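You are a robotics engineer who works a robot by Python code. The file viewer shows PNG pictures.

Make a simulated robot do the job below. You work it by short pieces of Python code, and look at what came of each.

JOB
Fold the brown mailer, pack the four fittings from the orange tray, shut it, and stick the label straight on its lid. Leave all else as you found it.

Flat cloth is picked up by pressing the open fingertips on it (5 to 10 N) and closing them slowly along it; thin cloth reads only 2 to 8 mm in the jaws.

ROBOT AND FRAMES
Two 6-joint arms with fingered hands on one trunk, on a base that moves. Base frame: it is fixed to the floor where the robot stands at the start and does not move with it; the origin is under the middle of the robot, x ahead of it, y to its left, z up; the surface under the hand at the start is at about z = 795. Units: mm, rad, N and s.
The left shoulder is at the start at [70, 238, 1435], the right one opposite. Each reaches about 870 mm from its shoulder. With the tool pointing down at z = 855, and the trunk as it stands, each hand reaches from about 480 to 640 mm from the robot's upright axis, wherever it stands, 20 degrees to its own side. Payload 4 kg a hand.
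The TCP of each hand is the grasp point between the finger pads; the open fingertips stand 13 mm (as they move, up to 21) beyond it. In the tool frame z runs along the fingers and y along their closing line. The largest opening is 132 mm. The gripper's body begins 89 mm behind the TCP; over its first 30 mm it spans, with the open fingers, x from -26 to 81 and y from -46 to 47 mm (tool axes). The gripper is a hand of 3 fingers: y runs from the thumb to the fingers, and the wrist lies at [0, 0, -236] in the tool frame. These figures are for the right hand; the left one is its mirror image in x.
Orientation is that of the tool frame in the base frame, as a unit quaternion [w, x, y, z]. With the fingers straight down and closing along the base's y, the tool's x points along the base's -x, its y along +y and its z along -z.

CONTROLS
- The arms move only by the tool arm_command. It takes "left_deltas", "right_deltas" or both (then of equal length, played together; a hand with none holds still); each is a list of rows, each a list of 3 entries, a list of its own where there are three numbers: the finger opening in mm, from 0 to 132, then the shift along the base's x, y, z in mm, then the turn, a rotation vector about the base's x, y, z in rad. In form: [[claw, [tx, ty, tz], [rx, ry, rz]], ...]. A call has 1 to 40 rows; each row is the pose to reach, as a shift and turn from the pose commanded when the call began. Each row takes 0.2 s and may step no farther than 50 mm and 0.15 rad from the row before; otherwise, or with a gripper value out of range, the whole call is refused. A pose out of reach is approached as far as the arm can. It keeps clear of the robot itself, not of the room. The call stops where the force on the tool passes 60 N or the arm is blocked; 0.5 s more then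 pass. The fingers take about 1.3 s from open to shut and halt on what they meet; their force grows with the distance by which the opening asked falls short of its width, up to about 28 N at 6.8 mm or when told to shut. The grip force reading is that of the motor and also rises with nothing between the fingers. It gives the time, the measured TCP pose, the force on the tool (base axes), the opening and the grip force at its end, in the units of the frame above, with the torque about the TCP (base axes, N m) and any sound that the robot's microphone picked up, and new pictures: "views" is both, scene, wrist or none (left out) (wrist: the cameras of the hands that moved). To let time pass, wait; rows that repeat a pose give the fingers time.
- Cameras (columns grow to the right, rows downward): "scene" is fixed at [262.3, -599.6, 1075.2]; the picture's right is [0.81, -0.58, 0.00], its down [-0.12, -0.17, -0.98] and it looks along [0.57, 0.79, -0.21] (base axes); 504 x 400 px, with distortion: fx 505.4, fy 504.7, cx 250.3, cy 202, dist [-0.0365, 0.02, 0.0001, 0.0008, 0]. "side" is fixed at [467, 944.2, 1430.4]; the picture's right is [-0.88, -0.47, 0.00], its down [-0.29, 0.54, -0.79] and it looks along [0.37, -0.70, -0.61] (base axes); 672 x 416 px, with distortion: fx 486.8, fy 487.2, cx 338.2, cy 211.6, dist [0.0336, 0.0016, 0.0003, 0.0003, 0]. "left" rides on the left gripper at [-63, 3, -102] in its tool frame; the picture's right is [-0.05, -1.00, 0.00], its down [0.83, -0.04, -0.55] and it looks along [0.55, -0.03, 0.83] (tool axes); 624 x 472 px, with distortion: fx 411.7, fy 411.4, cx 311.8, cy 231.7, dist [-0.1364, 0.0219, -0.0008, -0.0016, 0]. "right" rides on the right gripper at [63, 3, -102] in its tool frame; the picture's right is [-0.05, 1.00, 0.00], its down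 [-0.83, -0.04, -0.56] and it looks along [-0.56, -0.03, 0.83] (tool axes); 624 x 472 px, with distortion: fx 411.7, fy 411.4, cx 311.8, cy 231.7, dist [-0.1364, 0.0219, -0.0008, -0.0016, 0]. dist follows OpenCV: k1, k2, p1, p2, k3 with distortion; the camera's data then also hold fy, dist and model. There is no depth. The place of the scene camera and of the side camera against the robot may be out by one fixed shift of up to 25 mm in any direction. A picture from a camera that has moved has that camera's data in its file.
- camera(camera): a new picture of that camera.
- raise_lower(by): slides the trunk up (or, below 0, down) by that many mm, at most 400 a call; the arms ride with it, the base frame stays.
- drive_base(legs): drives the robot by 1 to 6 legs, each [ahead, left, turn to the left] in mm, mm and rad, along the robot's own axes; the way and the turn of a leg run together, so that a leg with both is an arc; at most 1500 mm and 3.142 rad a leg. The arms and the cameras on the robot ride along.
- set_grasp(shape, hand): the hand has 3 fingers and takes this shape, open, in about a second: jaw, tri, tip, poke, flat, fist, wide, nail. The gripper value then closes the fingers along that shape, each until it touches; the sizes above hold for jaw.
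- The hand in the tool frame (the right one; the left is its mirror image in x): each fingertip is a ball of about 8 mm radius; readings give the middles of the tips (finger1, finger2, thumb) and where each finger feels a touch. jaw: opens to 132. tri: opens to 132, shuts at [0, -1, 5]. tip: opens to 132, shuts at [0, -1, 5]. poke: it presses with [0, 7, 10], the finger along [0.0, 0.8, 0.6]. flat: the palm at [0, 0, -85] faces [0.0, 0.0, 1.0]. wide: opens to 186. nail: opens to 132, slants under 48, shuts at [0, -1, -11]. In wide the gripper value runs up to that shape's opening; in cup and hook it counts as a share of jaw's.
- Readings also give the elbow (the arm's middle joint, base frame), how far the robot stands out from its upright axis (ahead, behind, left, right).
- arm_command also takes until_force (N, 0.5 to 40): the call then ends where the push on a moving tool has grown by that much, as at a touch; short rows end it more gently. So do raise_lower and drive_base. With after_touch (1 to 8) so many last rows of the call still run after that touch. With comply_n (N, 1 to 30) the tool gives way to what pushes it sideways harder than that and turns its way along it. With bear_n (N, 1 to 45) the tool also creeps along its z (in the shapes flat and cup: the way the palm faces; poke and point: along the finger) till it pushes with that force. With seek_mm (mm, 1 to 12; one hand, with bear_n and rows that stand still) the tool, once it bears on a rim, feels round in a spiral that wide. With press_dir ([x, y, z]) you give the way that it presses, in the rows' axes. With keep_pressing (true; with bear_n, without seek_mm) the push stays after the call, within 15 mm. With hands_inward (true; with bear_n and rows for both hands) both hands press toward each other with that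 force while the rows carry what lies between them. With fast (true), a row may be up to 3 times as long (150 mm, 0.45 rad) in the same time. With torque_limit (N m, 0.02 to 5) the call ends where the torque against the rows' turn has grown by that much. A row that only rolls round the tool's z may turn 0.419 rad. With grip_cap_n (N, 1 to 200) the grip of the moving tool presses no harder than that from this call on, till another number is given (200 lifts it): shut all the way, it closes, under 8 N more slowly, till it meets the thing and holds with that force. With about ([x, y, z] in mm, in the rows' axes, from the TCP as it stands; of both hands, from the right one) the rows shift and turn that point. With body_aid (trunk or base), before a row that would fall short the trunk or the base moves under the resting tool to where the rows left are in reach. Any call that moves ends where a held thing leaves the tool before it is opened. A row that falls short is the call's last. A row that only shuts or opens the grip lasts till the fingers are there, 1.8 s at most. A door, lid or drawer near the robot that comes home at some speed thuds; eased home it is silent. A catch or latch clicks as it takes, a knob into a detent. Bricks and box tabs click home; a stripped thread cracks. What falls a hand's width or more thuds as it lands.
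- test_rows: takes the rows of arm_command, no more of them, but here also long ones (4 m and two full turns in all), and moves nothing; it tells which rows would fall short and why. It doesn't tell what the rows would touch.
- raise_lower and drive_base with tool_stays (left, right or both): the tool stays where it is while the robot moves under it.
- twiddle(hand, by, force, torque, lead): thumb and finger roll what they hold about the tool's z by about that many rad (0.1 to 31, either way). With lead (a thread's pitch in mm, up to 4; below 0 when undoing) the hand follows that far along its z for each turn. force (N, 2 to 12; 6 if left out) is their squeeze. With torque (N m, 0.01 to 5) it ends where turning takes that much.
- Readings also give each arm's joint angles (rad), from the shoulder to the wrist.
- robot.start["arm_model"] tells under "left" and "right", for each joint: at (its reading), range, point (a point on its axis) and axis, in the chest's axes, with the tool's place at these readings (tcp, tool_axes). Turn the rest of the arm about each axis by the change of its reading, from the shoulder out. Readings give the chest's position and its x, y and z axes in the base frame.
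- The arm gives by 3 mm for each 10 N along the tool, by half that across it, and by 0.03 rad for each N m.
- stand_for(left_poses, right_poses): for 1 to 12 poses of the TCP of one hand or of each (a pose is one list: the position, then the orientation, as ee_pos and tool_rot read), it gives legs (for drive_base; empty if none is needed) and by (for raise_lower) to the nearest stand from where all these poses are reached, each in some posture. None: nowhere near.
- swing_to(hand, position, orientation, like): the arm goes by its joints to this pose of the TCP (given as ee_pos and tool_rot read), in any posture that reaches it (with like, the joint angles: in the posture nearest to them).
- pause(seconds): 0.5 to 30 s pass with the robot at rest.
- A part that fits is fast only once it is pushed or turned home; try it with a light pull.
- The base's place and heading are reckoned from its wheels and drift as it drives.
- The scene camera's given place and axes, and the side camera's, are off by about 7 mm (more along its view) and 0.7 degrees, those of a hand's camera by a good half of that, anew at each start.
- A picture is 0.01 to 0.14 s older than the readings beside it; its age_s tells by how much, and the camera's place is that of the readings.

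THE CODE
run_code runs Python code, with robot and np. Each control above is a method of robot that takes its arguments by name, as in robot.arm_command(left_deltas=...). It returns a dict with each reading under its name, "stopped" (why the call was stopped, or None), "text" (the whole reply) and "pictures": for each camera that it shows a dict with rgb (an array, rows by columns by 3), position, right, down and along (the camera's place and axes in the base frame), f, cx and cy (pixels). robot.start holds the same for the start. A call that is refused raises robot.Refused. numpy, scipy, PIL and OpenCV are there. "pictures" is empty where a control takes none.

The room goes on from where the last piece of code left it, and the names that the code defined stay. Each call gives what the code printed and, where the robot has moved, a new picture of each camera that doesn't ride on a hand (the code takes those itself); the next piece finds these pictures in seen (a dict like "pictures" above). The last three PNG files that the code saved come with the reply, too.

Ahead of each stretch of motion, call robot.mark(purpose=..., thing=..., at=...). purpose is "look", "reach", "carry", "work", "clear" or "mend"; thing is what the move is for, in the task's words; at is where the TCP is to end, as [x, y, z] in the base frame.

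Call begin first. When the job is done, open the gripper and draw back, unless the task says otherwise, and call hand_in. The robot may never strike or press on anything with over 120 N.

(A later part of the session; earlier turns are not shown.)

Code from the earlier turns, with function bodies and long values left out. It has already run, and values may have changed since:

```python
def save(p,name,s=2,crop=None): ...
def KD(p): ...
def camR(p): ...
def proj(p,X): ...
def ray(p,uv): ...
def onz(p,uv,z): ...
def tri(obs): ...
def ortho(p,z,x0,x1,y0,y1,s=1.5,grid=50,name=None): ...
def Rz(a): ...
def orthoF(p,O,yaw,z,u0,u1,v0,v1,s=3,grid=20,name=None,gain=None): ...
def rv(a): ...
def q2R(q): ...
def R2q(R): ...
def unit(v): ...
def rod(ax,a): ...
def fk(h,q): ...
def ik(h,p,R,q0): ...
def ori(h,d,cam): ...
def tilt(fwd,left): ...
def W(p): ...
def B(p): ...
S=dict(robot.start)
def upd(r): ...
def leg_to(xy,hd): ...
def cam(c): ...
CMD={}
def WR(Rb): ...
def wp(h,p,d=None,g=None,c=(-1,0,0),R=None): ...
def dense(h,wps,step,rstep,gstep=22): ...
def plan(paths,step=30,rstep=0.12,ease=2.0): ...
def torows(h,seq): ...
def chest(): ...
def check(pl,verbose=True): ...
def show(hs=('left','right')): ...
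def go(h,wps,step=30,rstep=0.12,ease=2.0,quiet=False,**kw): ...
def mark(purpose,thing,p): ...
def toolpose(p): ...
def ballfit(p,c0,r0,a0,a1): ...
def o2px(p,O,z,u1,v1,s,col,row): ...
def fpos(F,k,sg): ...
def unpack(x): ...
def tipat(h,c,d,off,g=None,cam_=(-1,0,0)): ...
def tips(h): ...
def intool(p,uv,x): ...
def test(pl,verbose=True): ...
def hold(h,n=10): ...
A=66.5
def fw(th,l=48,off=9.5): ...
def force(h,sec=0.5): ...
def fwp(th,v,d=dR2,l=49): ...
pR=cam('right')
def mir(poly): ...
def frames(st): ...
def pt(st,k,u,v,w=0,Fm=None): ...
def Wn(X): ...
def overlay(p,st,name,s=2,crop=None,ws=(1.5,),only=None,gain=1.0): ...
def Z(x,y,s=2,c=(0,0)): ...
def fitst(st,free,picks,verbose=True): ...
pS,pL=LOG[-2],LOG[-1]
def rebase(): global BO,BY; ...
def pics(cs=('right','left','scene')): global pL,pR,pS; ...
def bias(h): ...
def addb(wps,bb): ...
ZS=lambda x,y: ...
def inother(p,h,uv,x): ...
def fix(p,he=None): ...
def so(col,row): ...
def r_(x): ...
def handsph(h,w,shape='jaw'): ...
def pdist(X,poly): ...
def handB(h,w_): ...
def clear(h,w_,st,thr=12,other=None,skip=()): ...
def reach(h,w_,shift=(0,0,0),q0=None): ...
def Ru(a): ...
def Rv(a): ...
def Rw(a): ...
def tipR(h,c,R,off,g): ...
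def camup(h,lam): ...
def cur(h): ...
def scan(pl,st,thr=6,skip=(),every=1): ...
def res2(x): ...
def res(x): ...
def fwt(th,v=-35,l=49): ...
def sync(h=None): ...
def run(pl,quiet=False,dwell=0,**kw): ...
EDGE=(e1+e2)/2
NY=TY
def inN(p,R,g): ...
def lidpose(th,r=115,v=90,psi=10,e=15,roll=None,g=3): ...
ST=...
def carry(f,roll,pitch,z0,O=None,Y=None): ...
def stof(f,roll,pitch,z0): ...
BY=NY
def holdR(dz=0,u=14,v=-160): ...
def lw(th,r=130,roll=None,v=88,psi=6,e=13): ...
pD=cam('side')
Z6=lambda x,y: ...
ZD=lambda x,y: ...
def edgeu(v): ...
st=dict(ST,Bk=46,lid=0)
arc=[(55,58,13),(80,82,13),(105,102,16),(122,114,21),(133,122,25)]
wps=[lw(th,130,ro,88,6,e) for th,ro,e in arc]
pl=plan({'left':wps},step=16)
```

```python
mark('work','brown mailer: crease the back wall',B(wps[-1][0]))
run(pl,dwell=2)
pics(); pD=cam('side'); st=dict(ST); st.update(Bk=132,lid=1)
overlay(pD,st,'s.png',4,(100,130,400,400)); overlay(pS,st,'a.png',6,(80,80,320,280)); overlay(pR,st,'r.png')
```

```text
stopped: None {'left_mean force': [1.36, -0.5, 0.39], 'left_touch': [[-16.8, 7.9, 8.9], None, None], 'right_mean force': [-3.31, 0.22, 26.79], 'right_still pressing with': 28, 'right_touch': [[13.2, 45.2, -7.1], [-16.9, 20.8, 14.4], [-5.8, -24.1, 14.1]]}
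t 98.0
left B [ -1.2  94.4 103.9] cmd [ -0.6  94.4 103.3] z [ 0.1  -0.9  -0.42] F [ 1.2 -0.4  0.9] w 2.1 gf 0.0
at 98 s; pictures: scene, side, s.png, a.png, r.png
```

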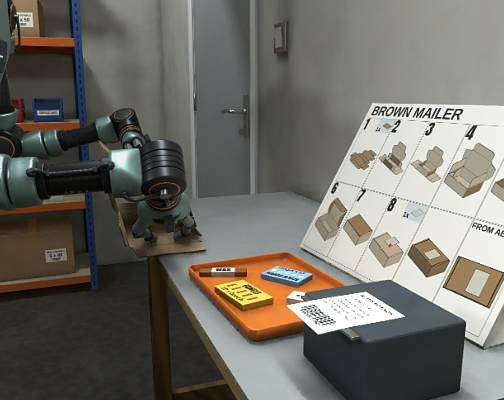

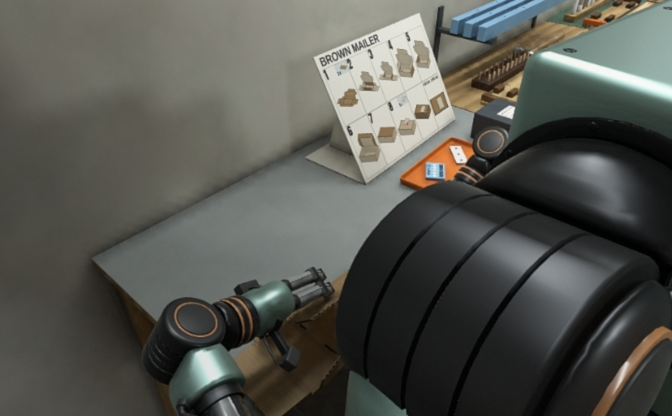

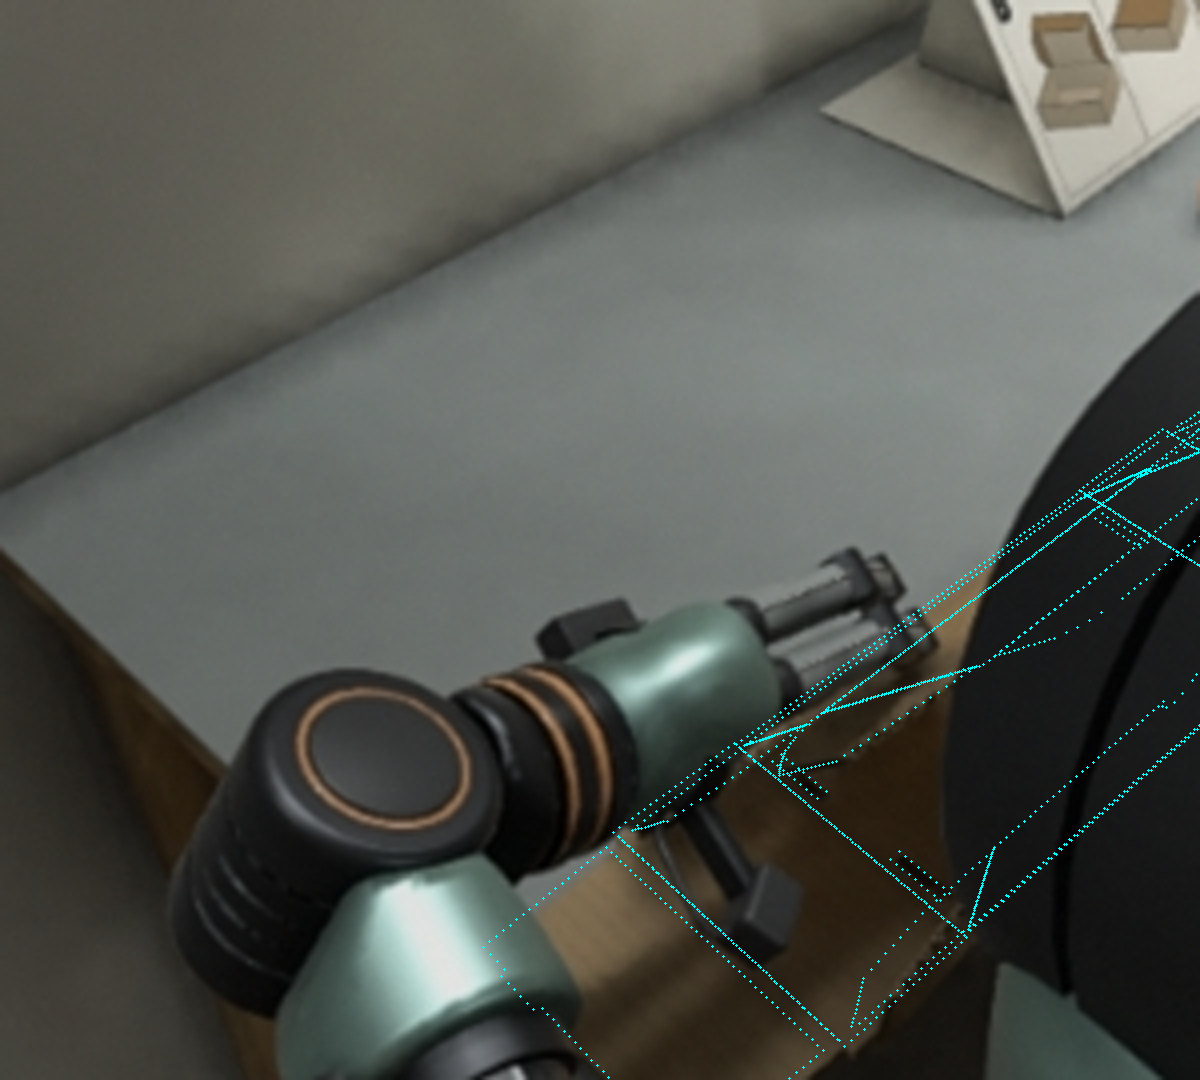

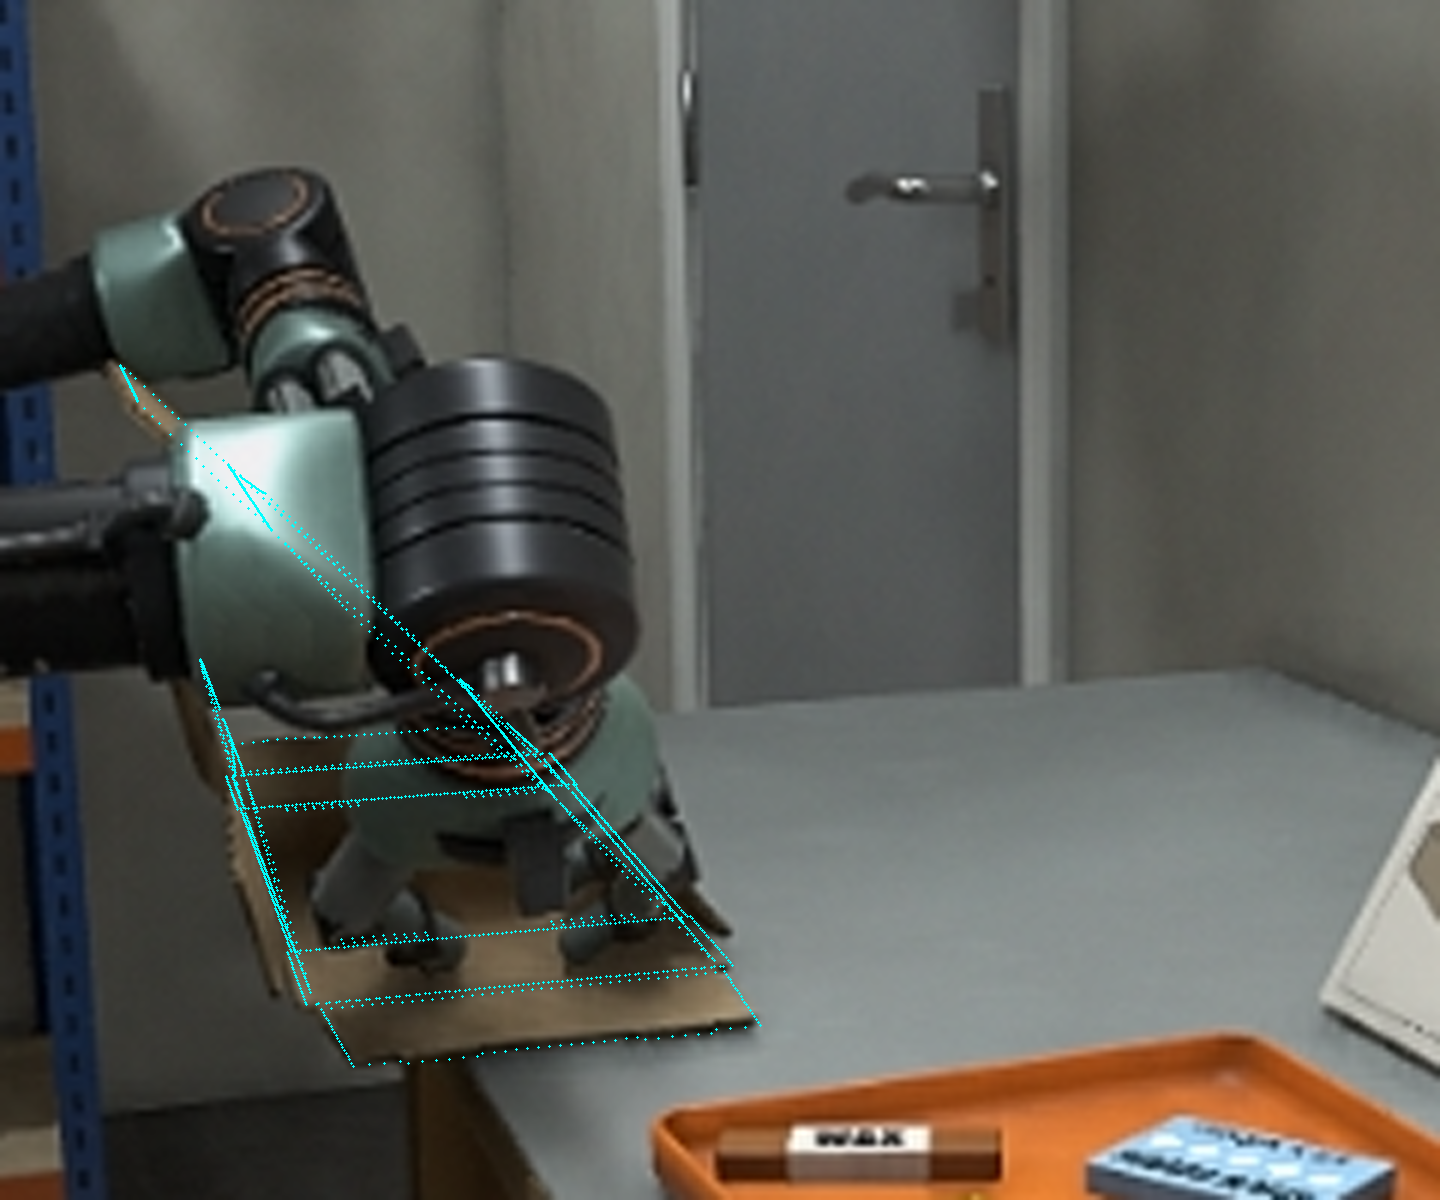

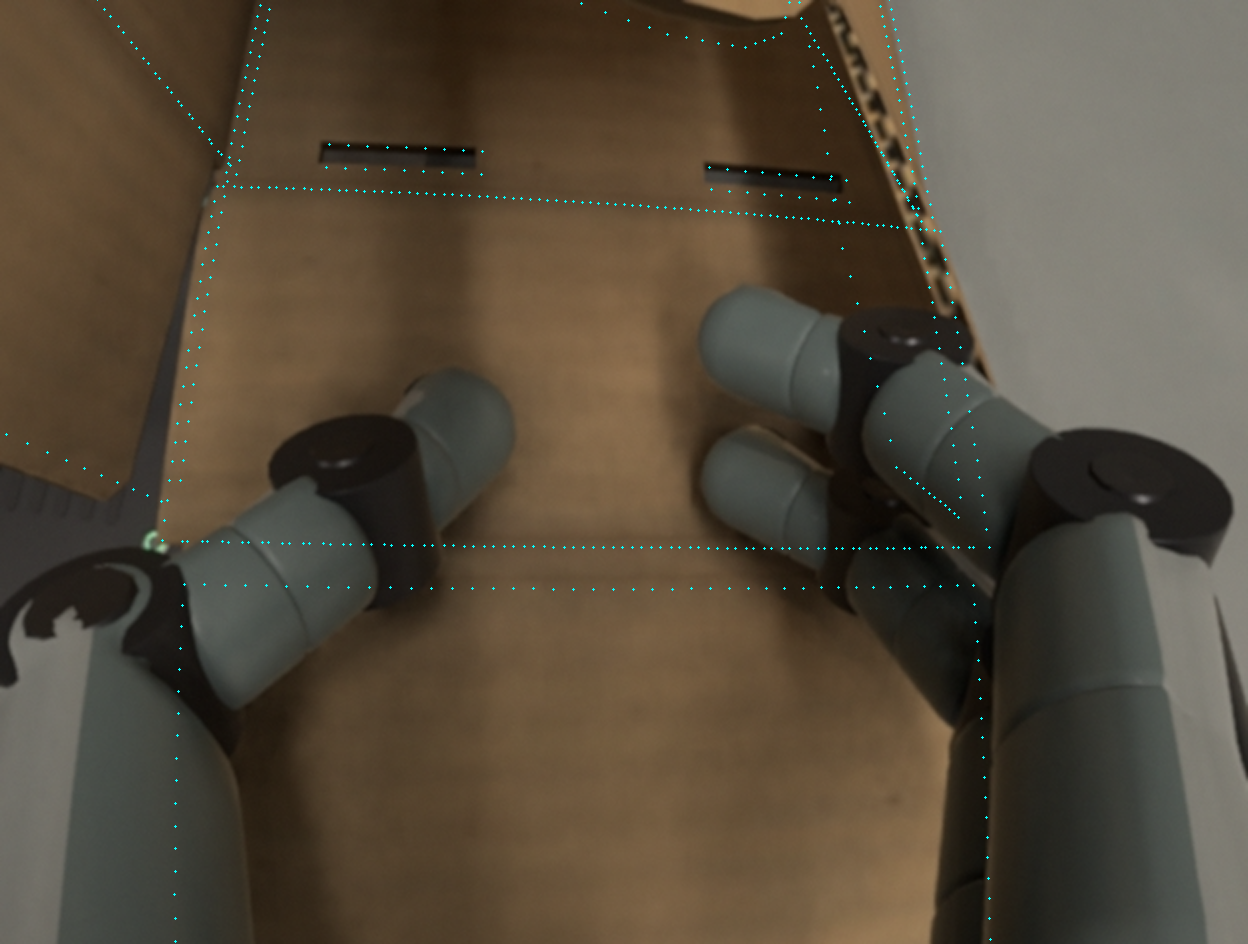

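```python
pl=plan({'left':[lw(140,128,127,88,6,26),lw(147,126,132,88,6,27)]},step=5,ease=1); check(pl)
print(clear('left',pl['left'][-1],dict(ST,Bk=144,lid=5),10,cur('right')),clear('right',cur('right'),dict(ST,Bk=144,lid=5),6,skip=('f2_0tip','th_0tip','f2_0','th_0')))
run(pl,until_force=2.2); print(tips('left'))
force('left',1.0); force('left',1.0)
pics(); t=tips('left')[0]; print('angle',np.degrees(np.arctan2(t[2]-1.5,t[0]-A)+np.arcsin(9.5/np.hypot(t[2]-1.5,t[0]-A))))
st=dict(ST); st.update(Bk=143,lid=1)
overlay(pS,st,'a.png',6,(80,80,320,280)); overlay(pL,st,'l.png')
```

```text
left rows 7 min margin 0.57 at 6, err 0.0, max dq 0.03 q [-0.17  0.17  0.    1.92  1.22 -1.42 -1.99]
{'lid': (-1, 'f1_0tip'), 'wL': (3, 'f1_0tip')} {'eBR': (-5, 'f1_0'), 'table': (4, 'th_0tip')}
stopped: stopped in row 7 (left hand): the force on the tool changed by as much as was asked; the commanded pose now lies on the row's line, as far along as the tool got {'left_touch': [[-15.5, 8.4, 14.5], None, None], 'right_still pressing with': 28, 'right_touch': [[15.0, 45.8, -8.5], [-16.7, 21.4, 14.4], [-4.5, -25.2, 15.1]], 'stopped in row 7 (left hand)': "the force on the tool changed by as much as was asked; the commanded pose now lies on the row's line, as far along as the tool got"}
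t 100.0
left B [-18.   93.8  88.1] cmd [-19.2  93.3  80.6] z [ 0.09 -0.89 -0.44] F [0.8 0.5 2.6] w 2.1 gf 0.1
[[-33.1  87.1  85.5]
 [-12.7  83.2  98.9]
 [-12.2  94.1  79.7]]
left mean F [ 0.9  -0.57  2.18] touch [[-15.2, 8.5, 13.5], None, None]
left mean F [ 0.47 -0.43  2.38] touch [[-15.9, 7.2, 14.0], None, None]
angle 144.1932316097275
at 102 s; pictures: scene, side, a.png, l.png
```

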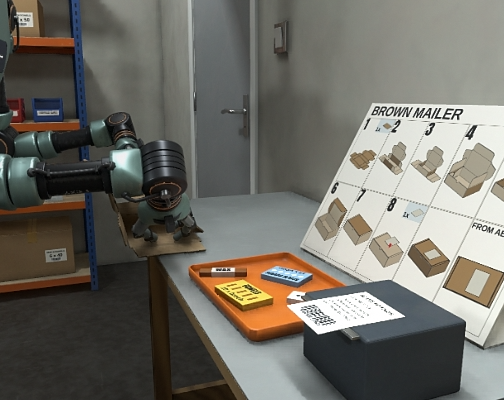

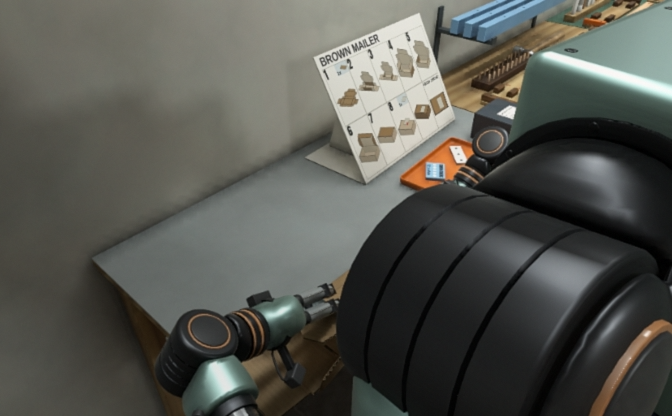

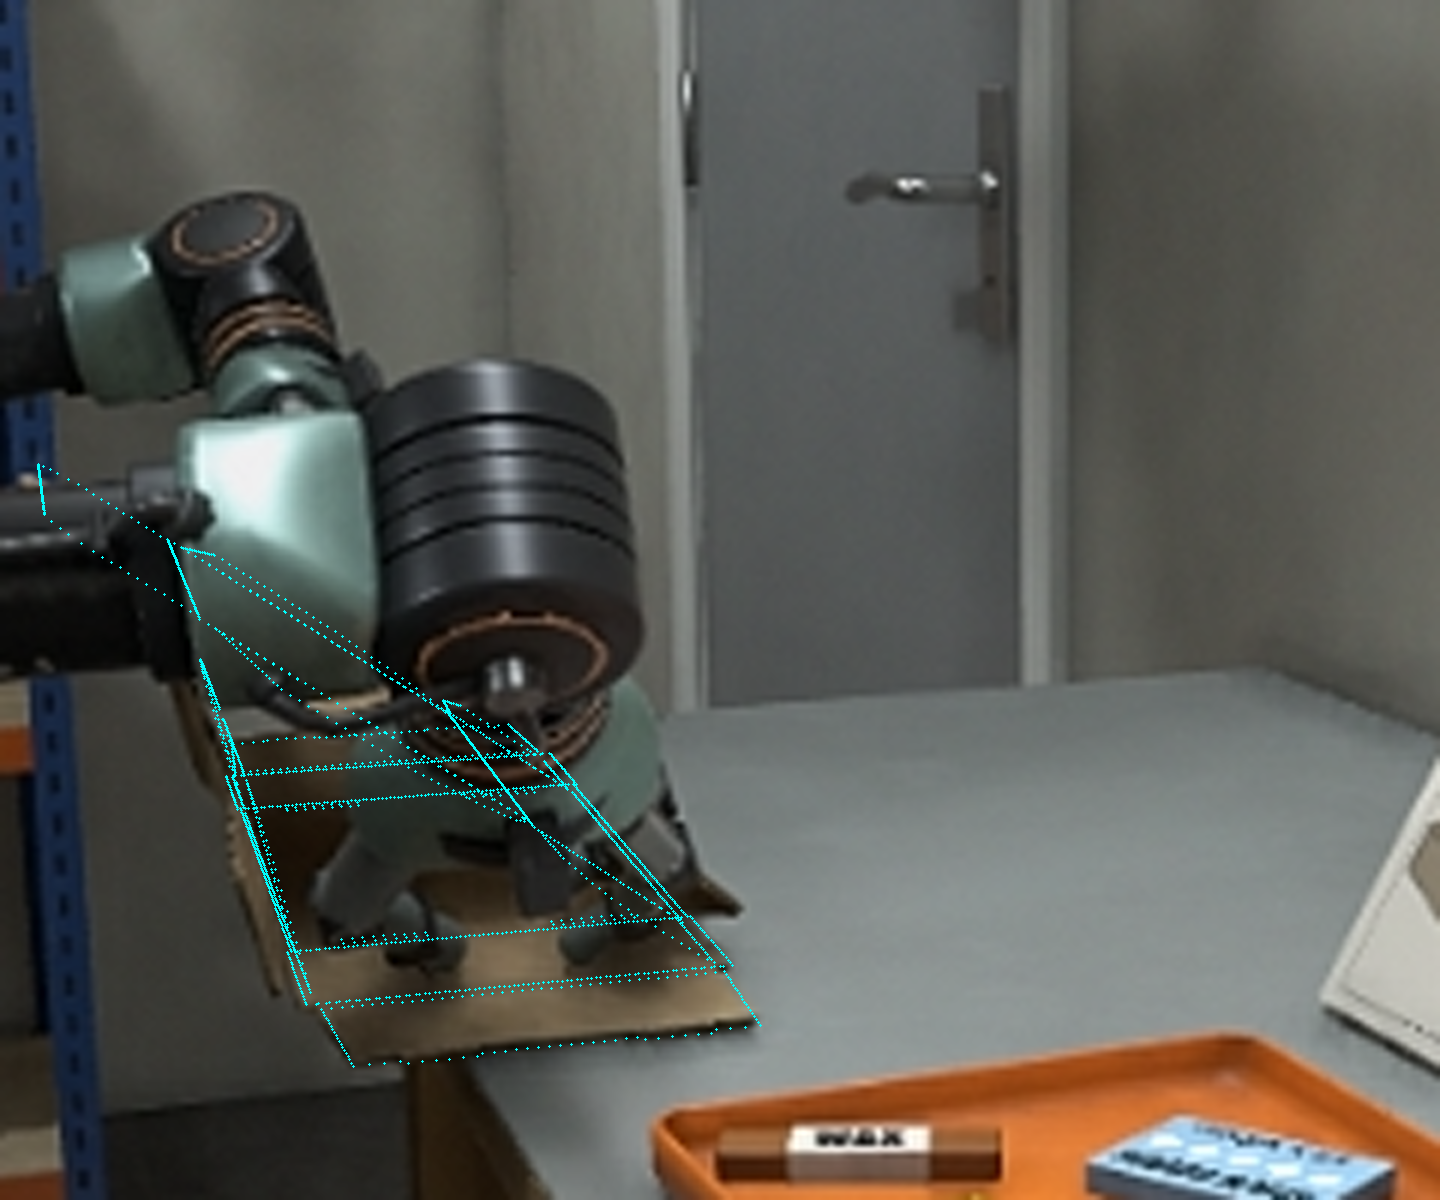

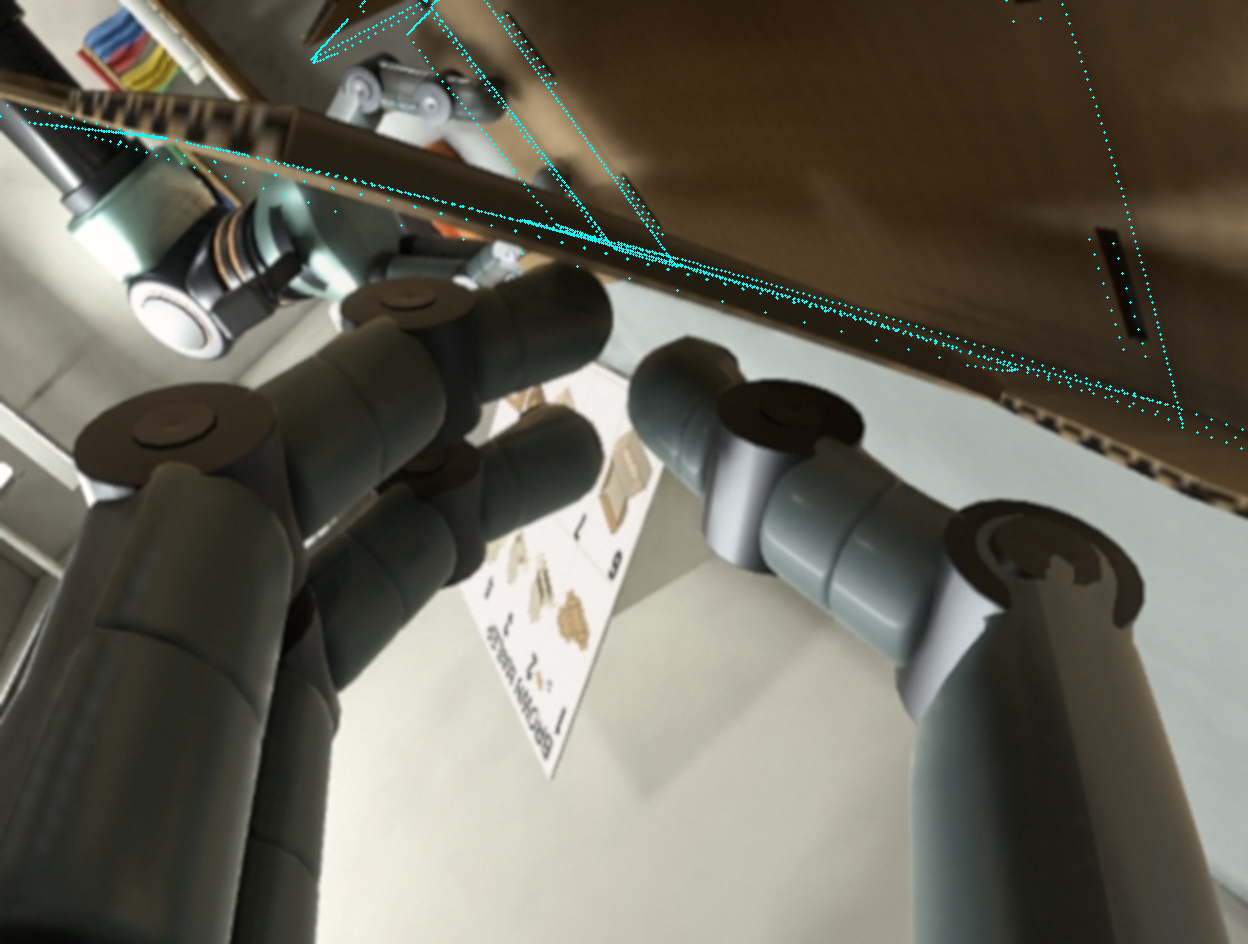

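```python
RE=camup('left',58)
wps=[lw(125,130,115,88,6,22),lw(100,130,95,88,6,16),lw(74,130,70,92,6,14),lw(66,128,55,150,6,18),wp('left',(75,215,85),g=3,R=Rv(-15)@RE),wp('left',(3,205,50),g=3,R=RE)]
pl=plan({'left':wps},step=22); check(pl); test(pl)
s2=dict(ST,Bk=75); scan({'left':pl['left'][11:]},s2,thr=8)
mark('clear','brown mailer: let the back wall stand',(3,205,50))
run(pl)
r=upd(robot.set_grasp(shape='wide',hand='left')); CMD['left'][2]=186; sync(); print(S['left_grip_width'],S['left_fingertips'])
pics(); pD=cam('side'); st=dict(ST,Bk=75,eFL=-10,eBL=-10,eFR=-10,eBR=-20)
overlay(pD,st,'s.png',4,(100,130,400,400)); overlay(pS,st,'a.png',6,(80,80,320,280)); overlay(pL,st,'l.png')
```

```text
left rows 24 min margin 0.55 at 12, err 0.0, max dq 0.14 q [-0.08  0.49  0.    1.69  1.49 -1.45  0.11]
left clear: {}
stopped: None {'right_still pressing with': 28, 'right_touch': [None, [-16.2, 21.2, 14.2], [-4.6, -24.5, 14.3]]}
t 107.9
left B [  5.1 206.5  48.1] cmd [  3. 205.  50.] z [-0.01 -0.85 -0.52] F [-0.2  0.1  0.2] w 2.6 gf 0.0
153.5 [[-11.4, 99.4, -10.2], [11.7, 99.4, -10.3], [-0.5, -96.7, -11.6]]
at 109 s; pictures: scene, side, s.png, a.png, l.png
```

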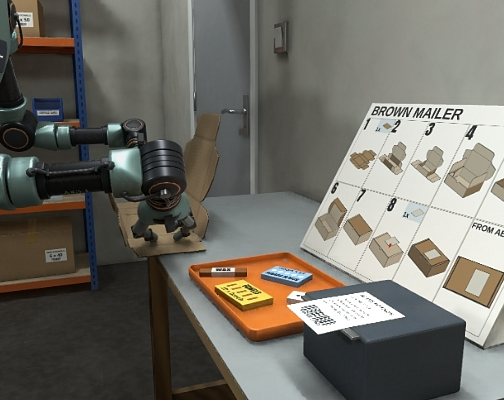

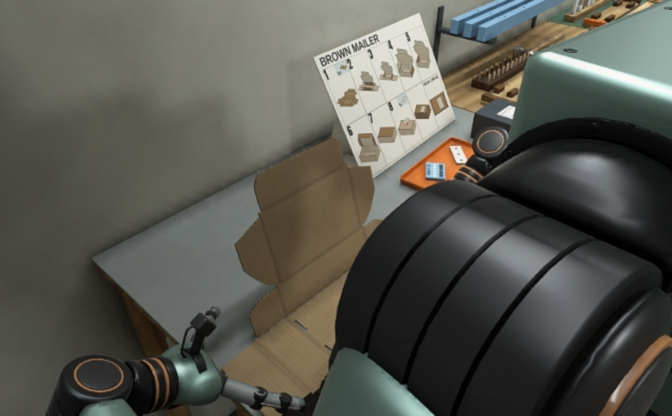

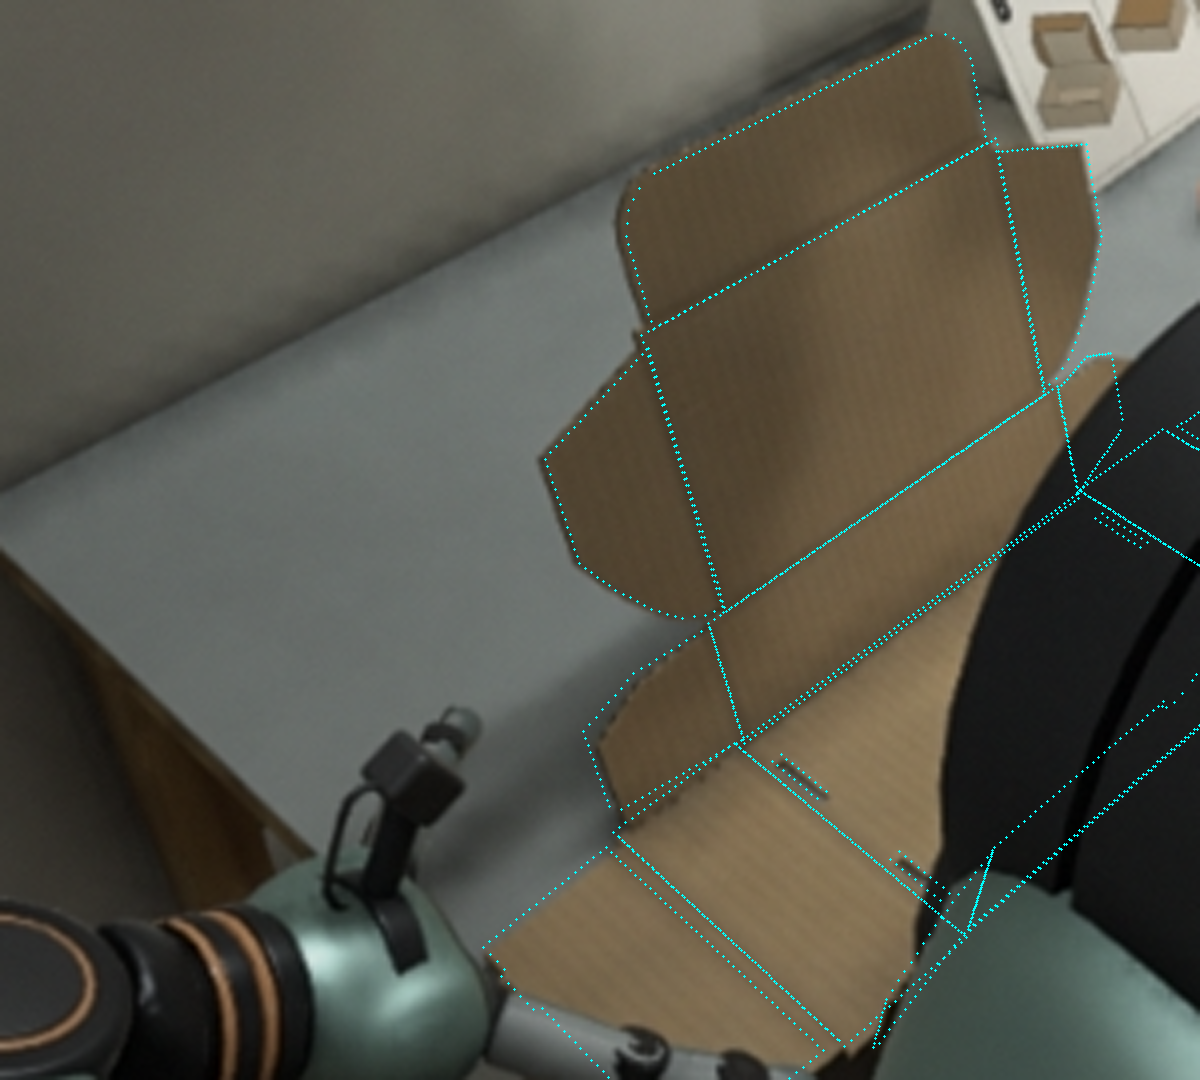

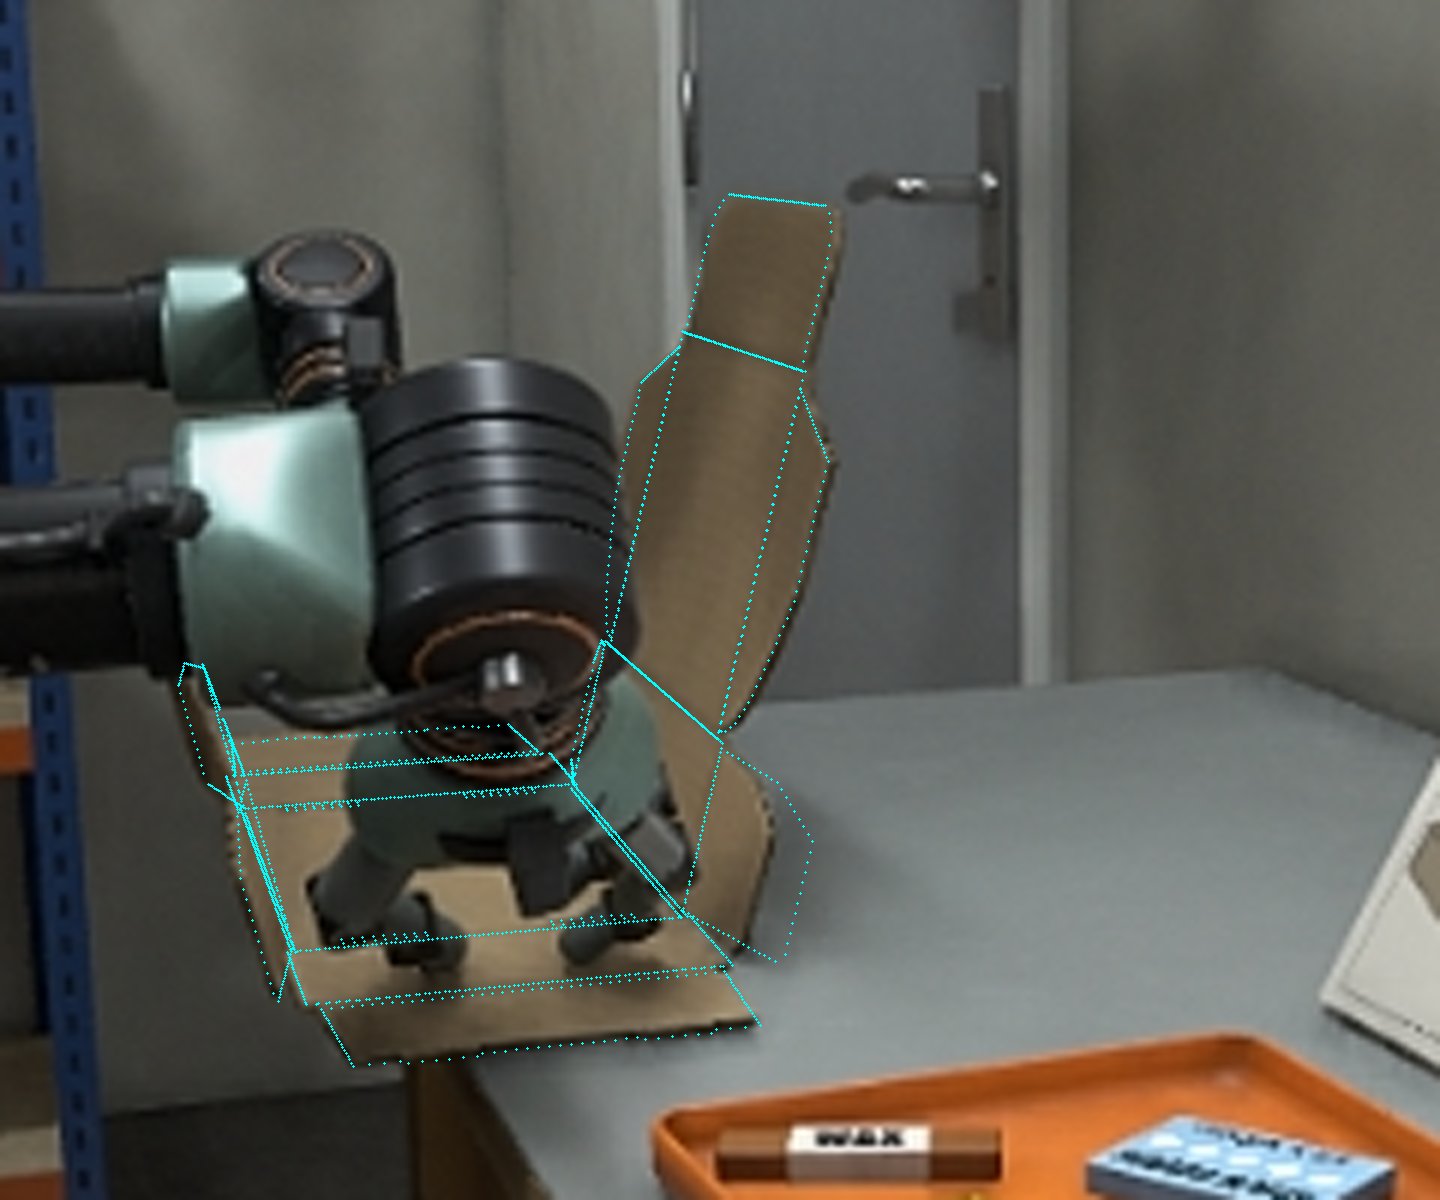

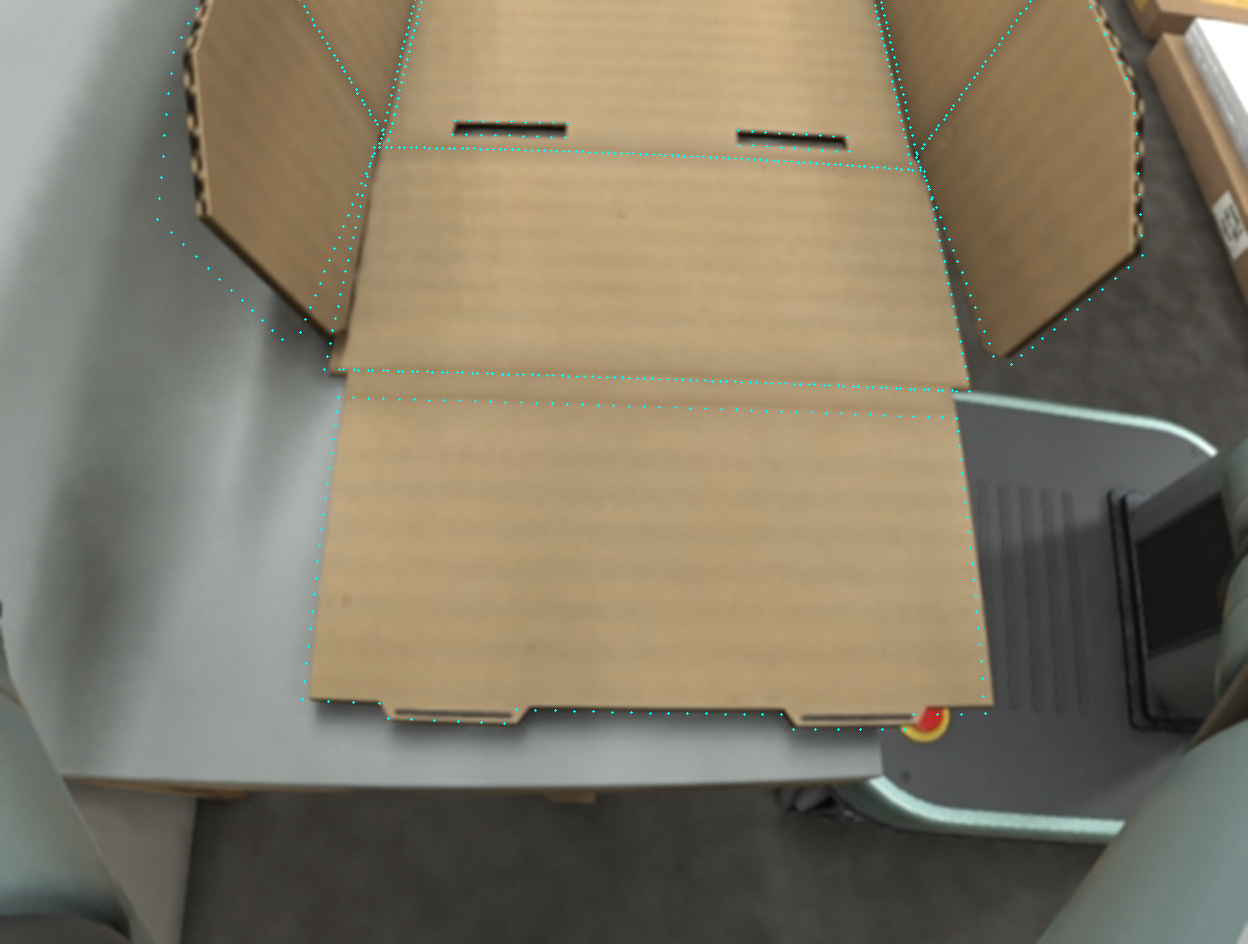

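```python
ST.update(Bk=74.5,eFL=-9,eBL=-1,eFR=-10,eBR=-4)
def earw(h,half,v,tz=4.5,z=26,yaw=0,u0=0,g=None):
    R=Rw(yaw)@camup(h,58); return tipR(h,(u0,v,z),R,(0,0,tz),2*half-16.6 if g is None else g)
wps=[earw('left',98,175,-11,30,g=186),earw('left',98,156,-11,27,g=186),earw('left',74,157,2),earw('left',58,156),earw('left',39,148)]
pl=plan({'left':wps},step=12); check(pl)
mark('work','brown mailer: fold the left ears in',B(wps[-1][0]))
run(pl); print(S['left_fingertips'],tips('left'))
pics(); st=dict(ST,Bk=85,F=85,eFL=45,eBL=45); overlay(pL,st,'l.png')
```

```text
left rows 14 min margin 0.53 at 13, err 0.0, max dq 0.04 q [-0.07  0.3   0.    1.68  1.3  -1.48  0.11]
stopped: None {'left_touch': [[-14.7, 49.0, 13.1], None, [-3.1, -58.2, 7.0]], 'right_still pressing with': 28, 'right_touch': [None, [-15.8, 20.2, 13.9], [-4.9, -25.4, 14.6]]}
t 112.2
left B [  0.3 150.8  29.3] cmd [  0.  151.8  28.4] z [-0.   -0.84 -0.54] F [-0.3  1.2  0.9] w 105.5 gf 28.0
[[-12.0, 54.1, 8.7], [11.3, 37.6, 6.9], [-0.2, -65.4, 5.4]] [[ 54.4 136.9  34.7]
 [ 37.9 151.   16.1]
 [-65.1 146.3  26.6]]
at 113 s; pictures: scene, side, l.png
```

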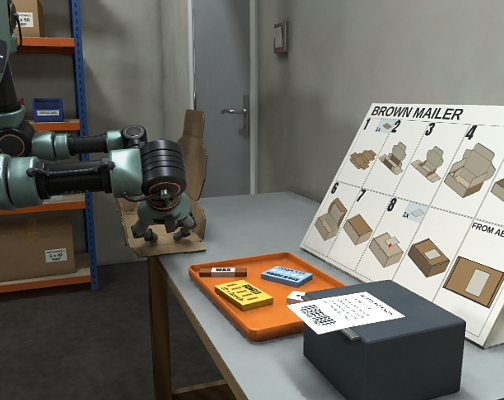

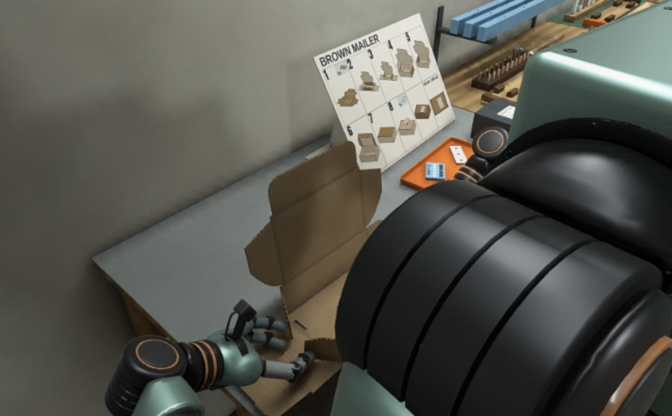

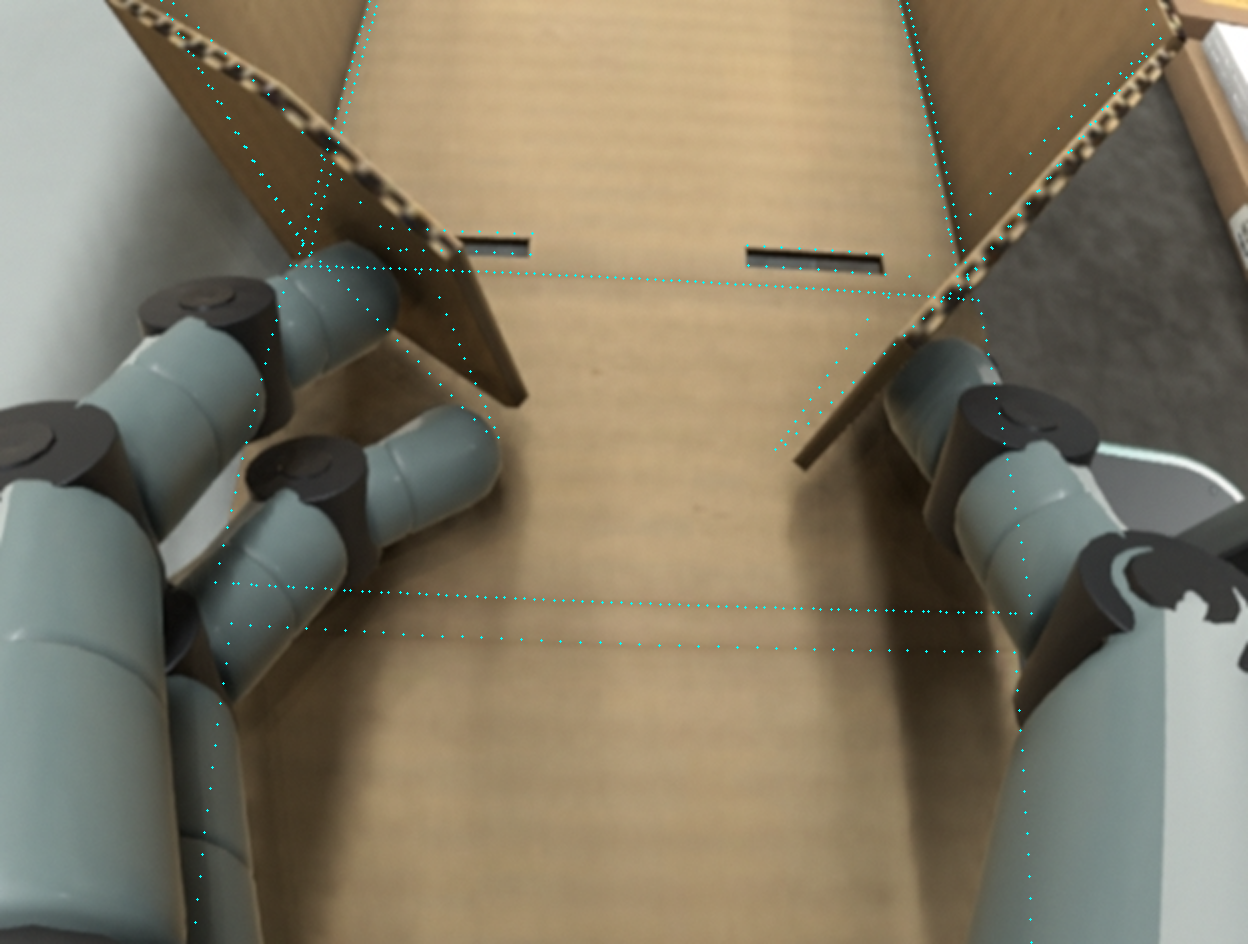

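```python
import inspect
pics()
save(pL,'a.png',2); save(pS,'b.png',2); save(pR,'c.png',2)
show(); print(tips('left'), S['left_touch'])
```

```text
left B [  0.3 150.8  29.3] cmd [  0.4 150.5  29. ] z [-0.   -0.84 -0.54] F [-0.3  1.2  0.9] w 105.5 gf 28.0
right B [  -0.6 -159.8   21.1] cmd [ 1.000e-01 -1.575e+02  1.520e+01] z [ 0.11  0.77 -0.63] F [-2.4 -1.  27.9] w 26.8 gf 0.1
[[ 54.4 136.9  34.7]
 [ 37.9 151.   16.1]
 [-65.1 146.3  26.6]] [[-14.7, 49.0, 13.1], None, [-3.1, -58.2, 7.0]]
at 114 s; pictures: a.png, b.png, c.png
```

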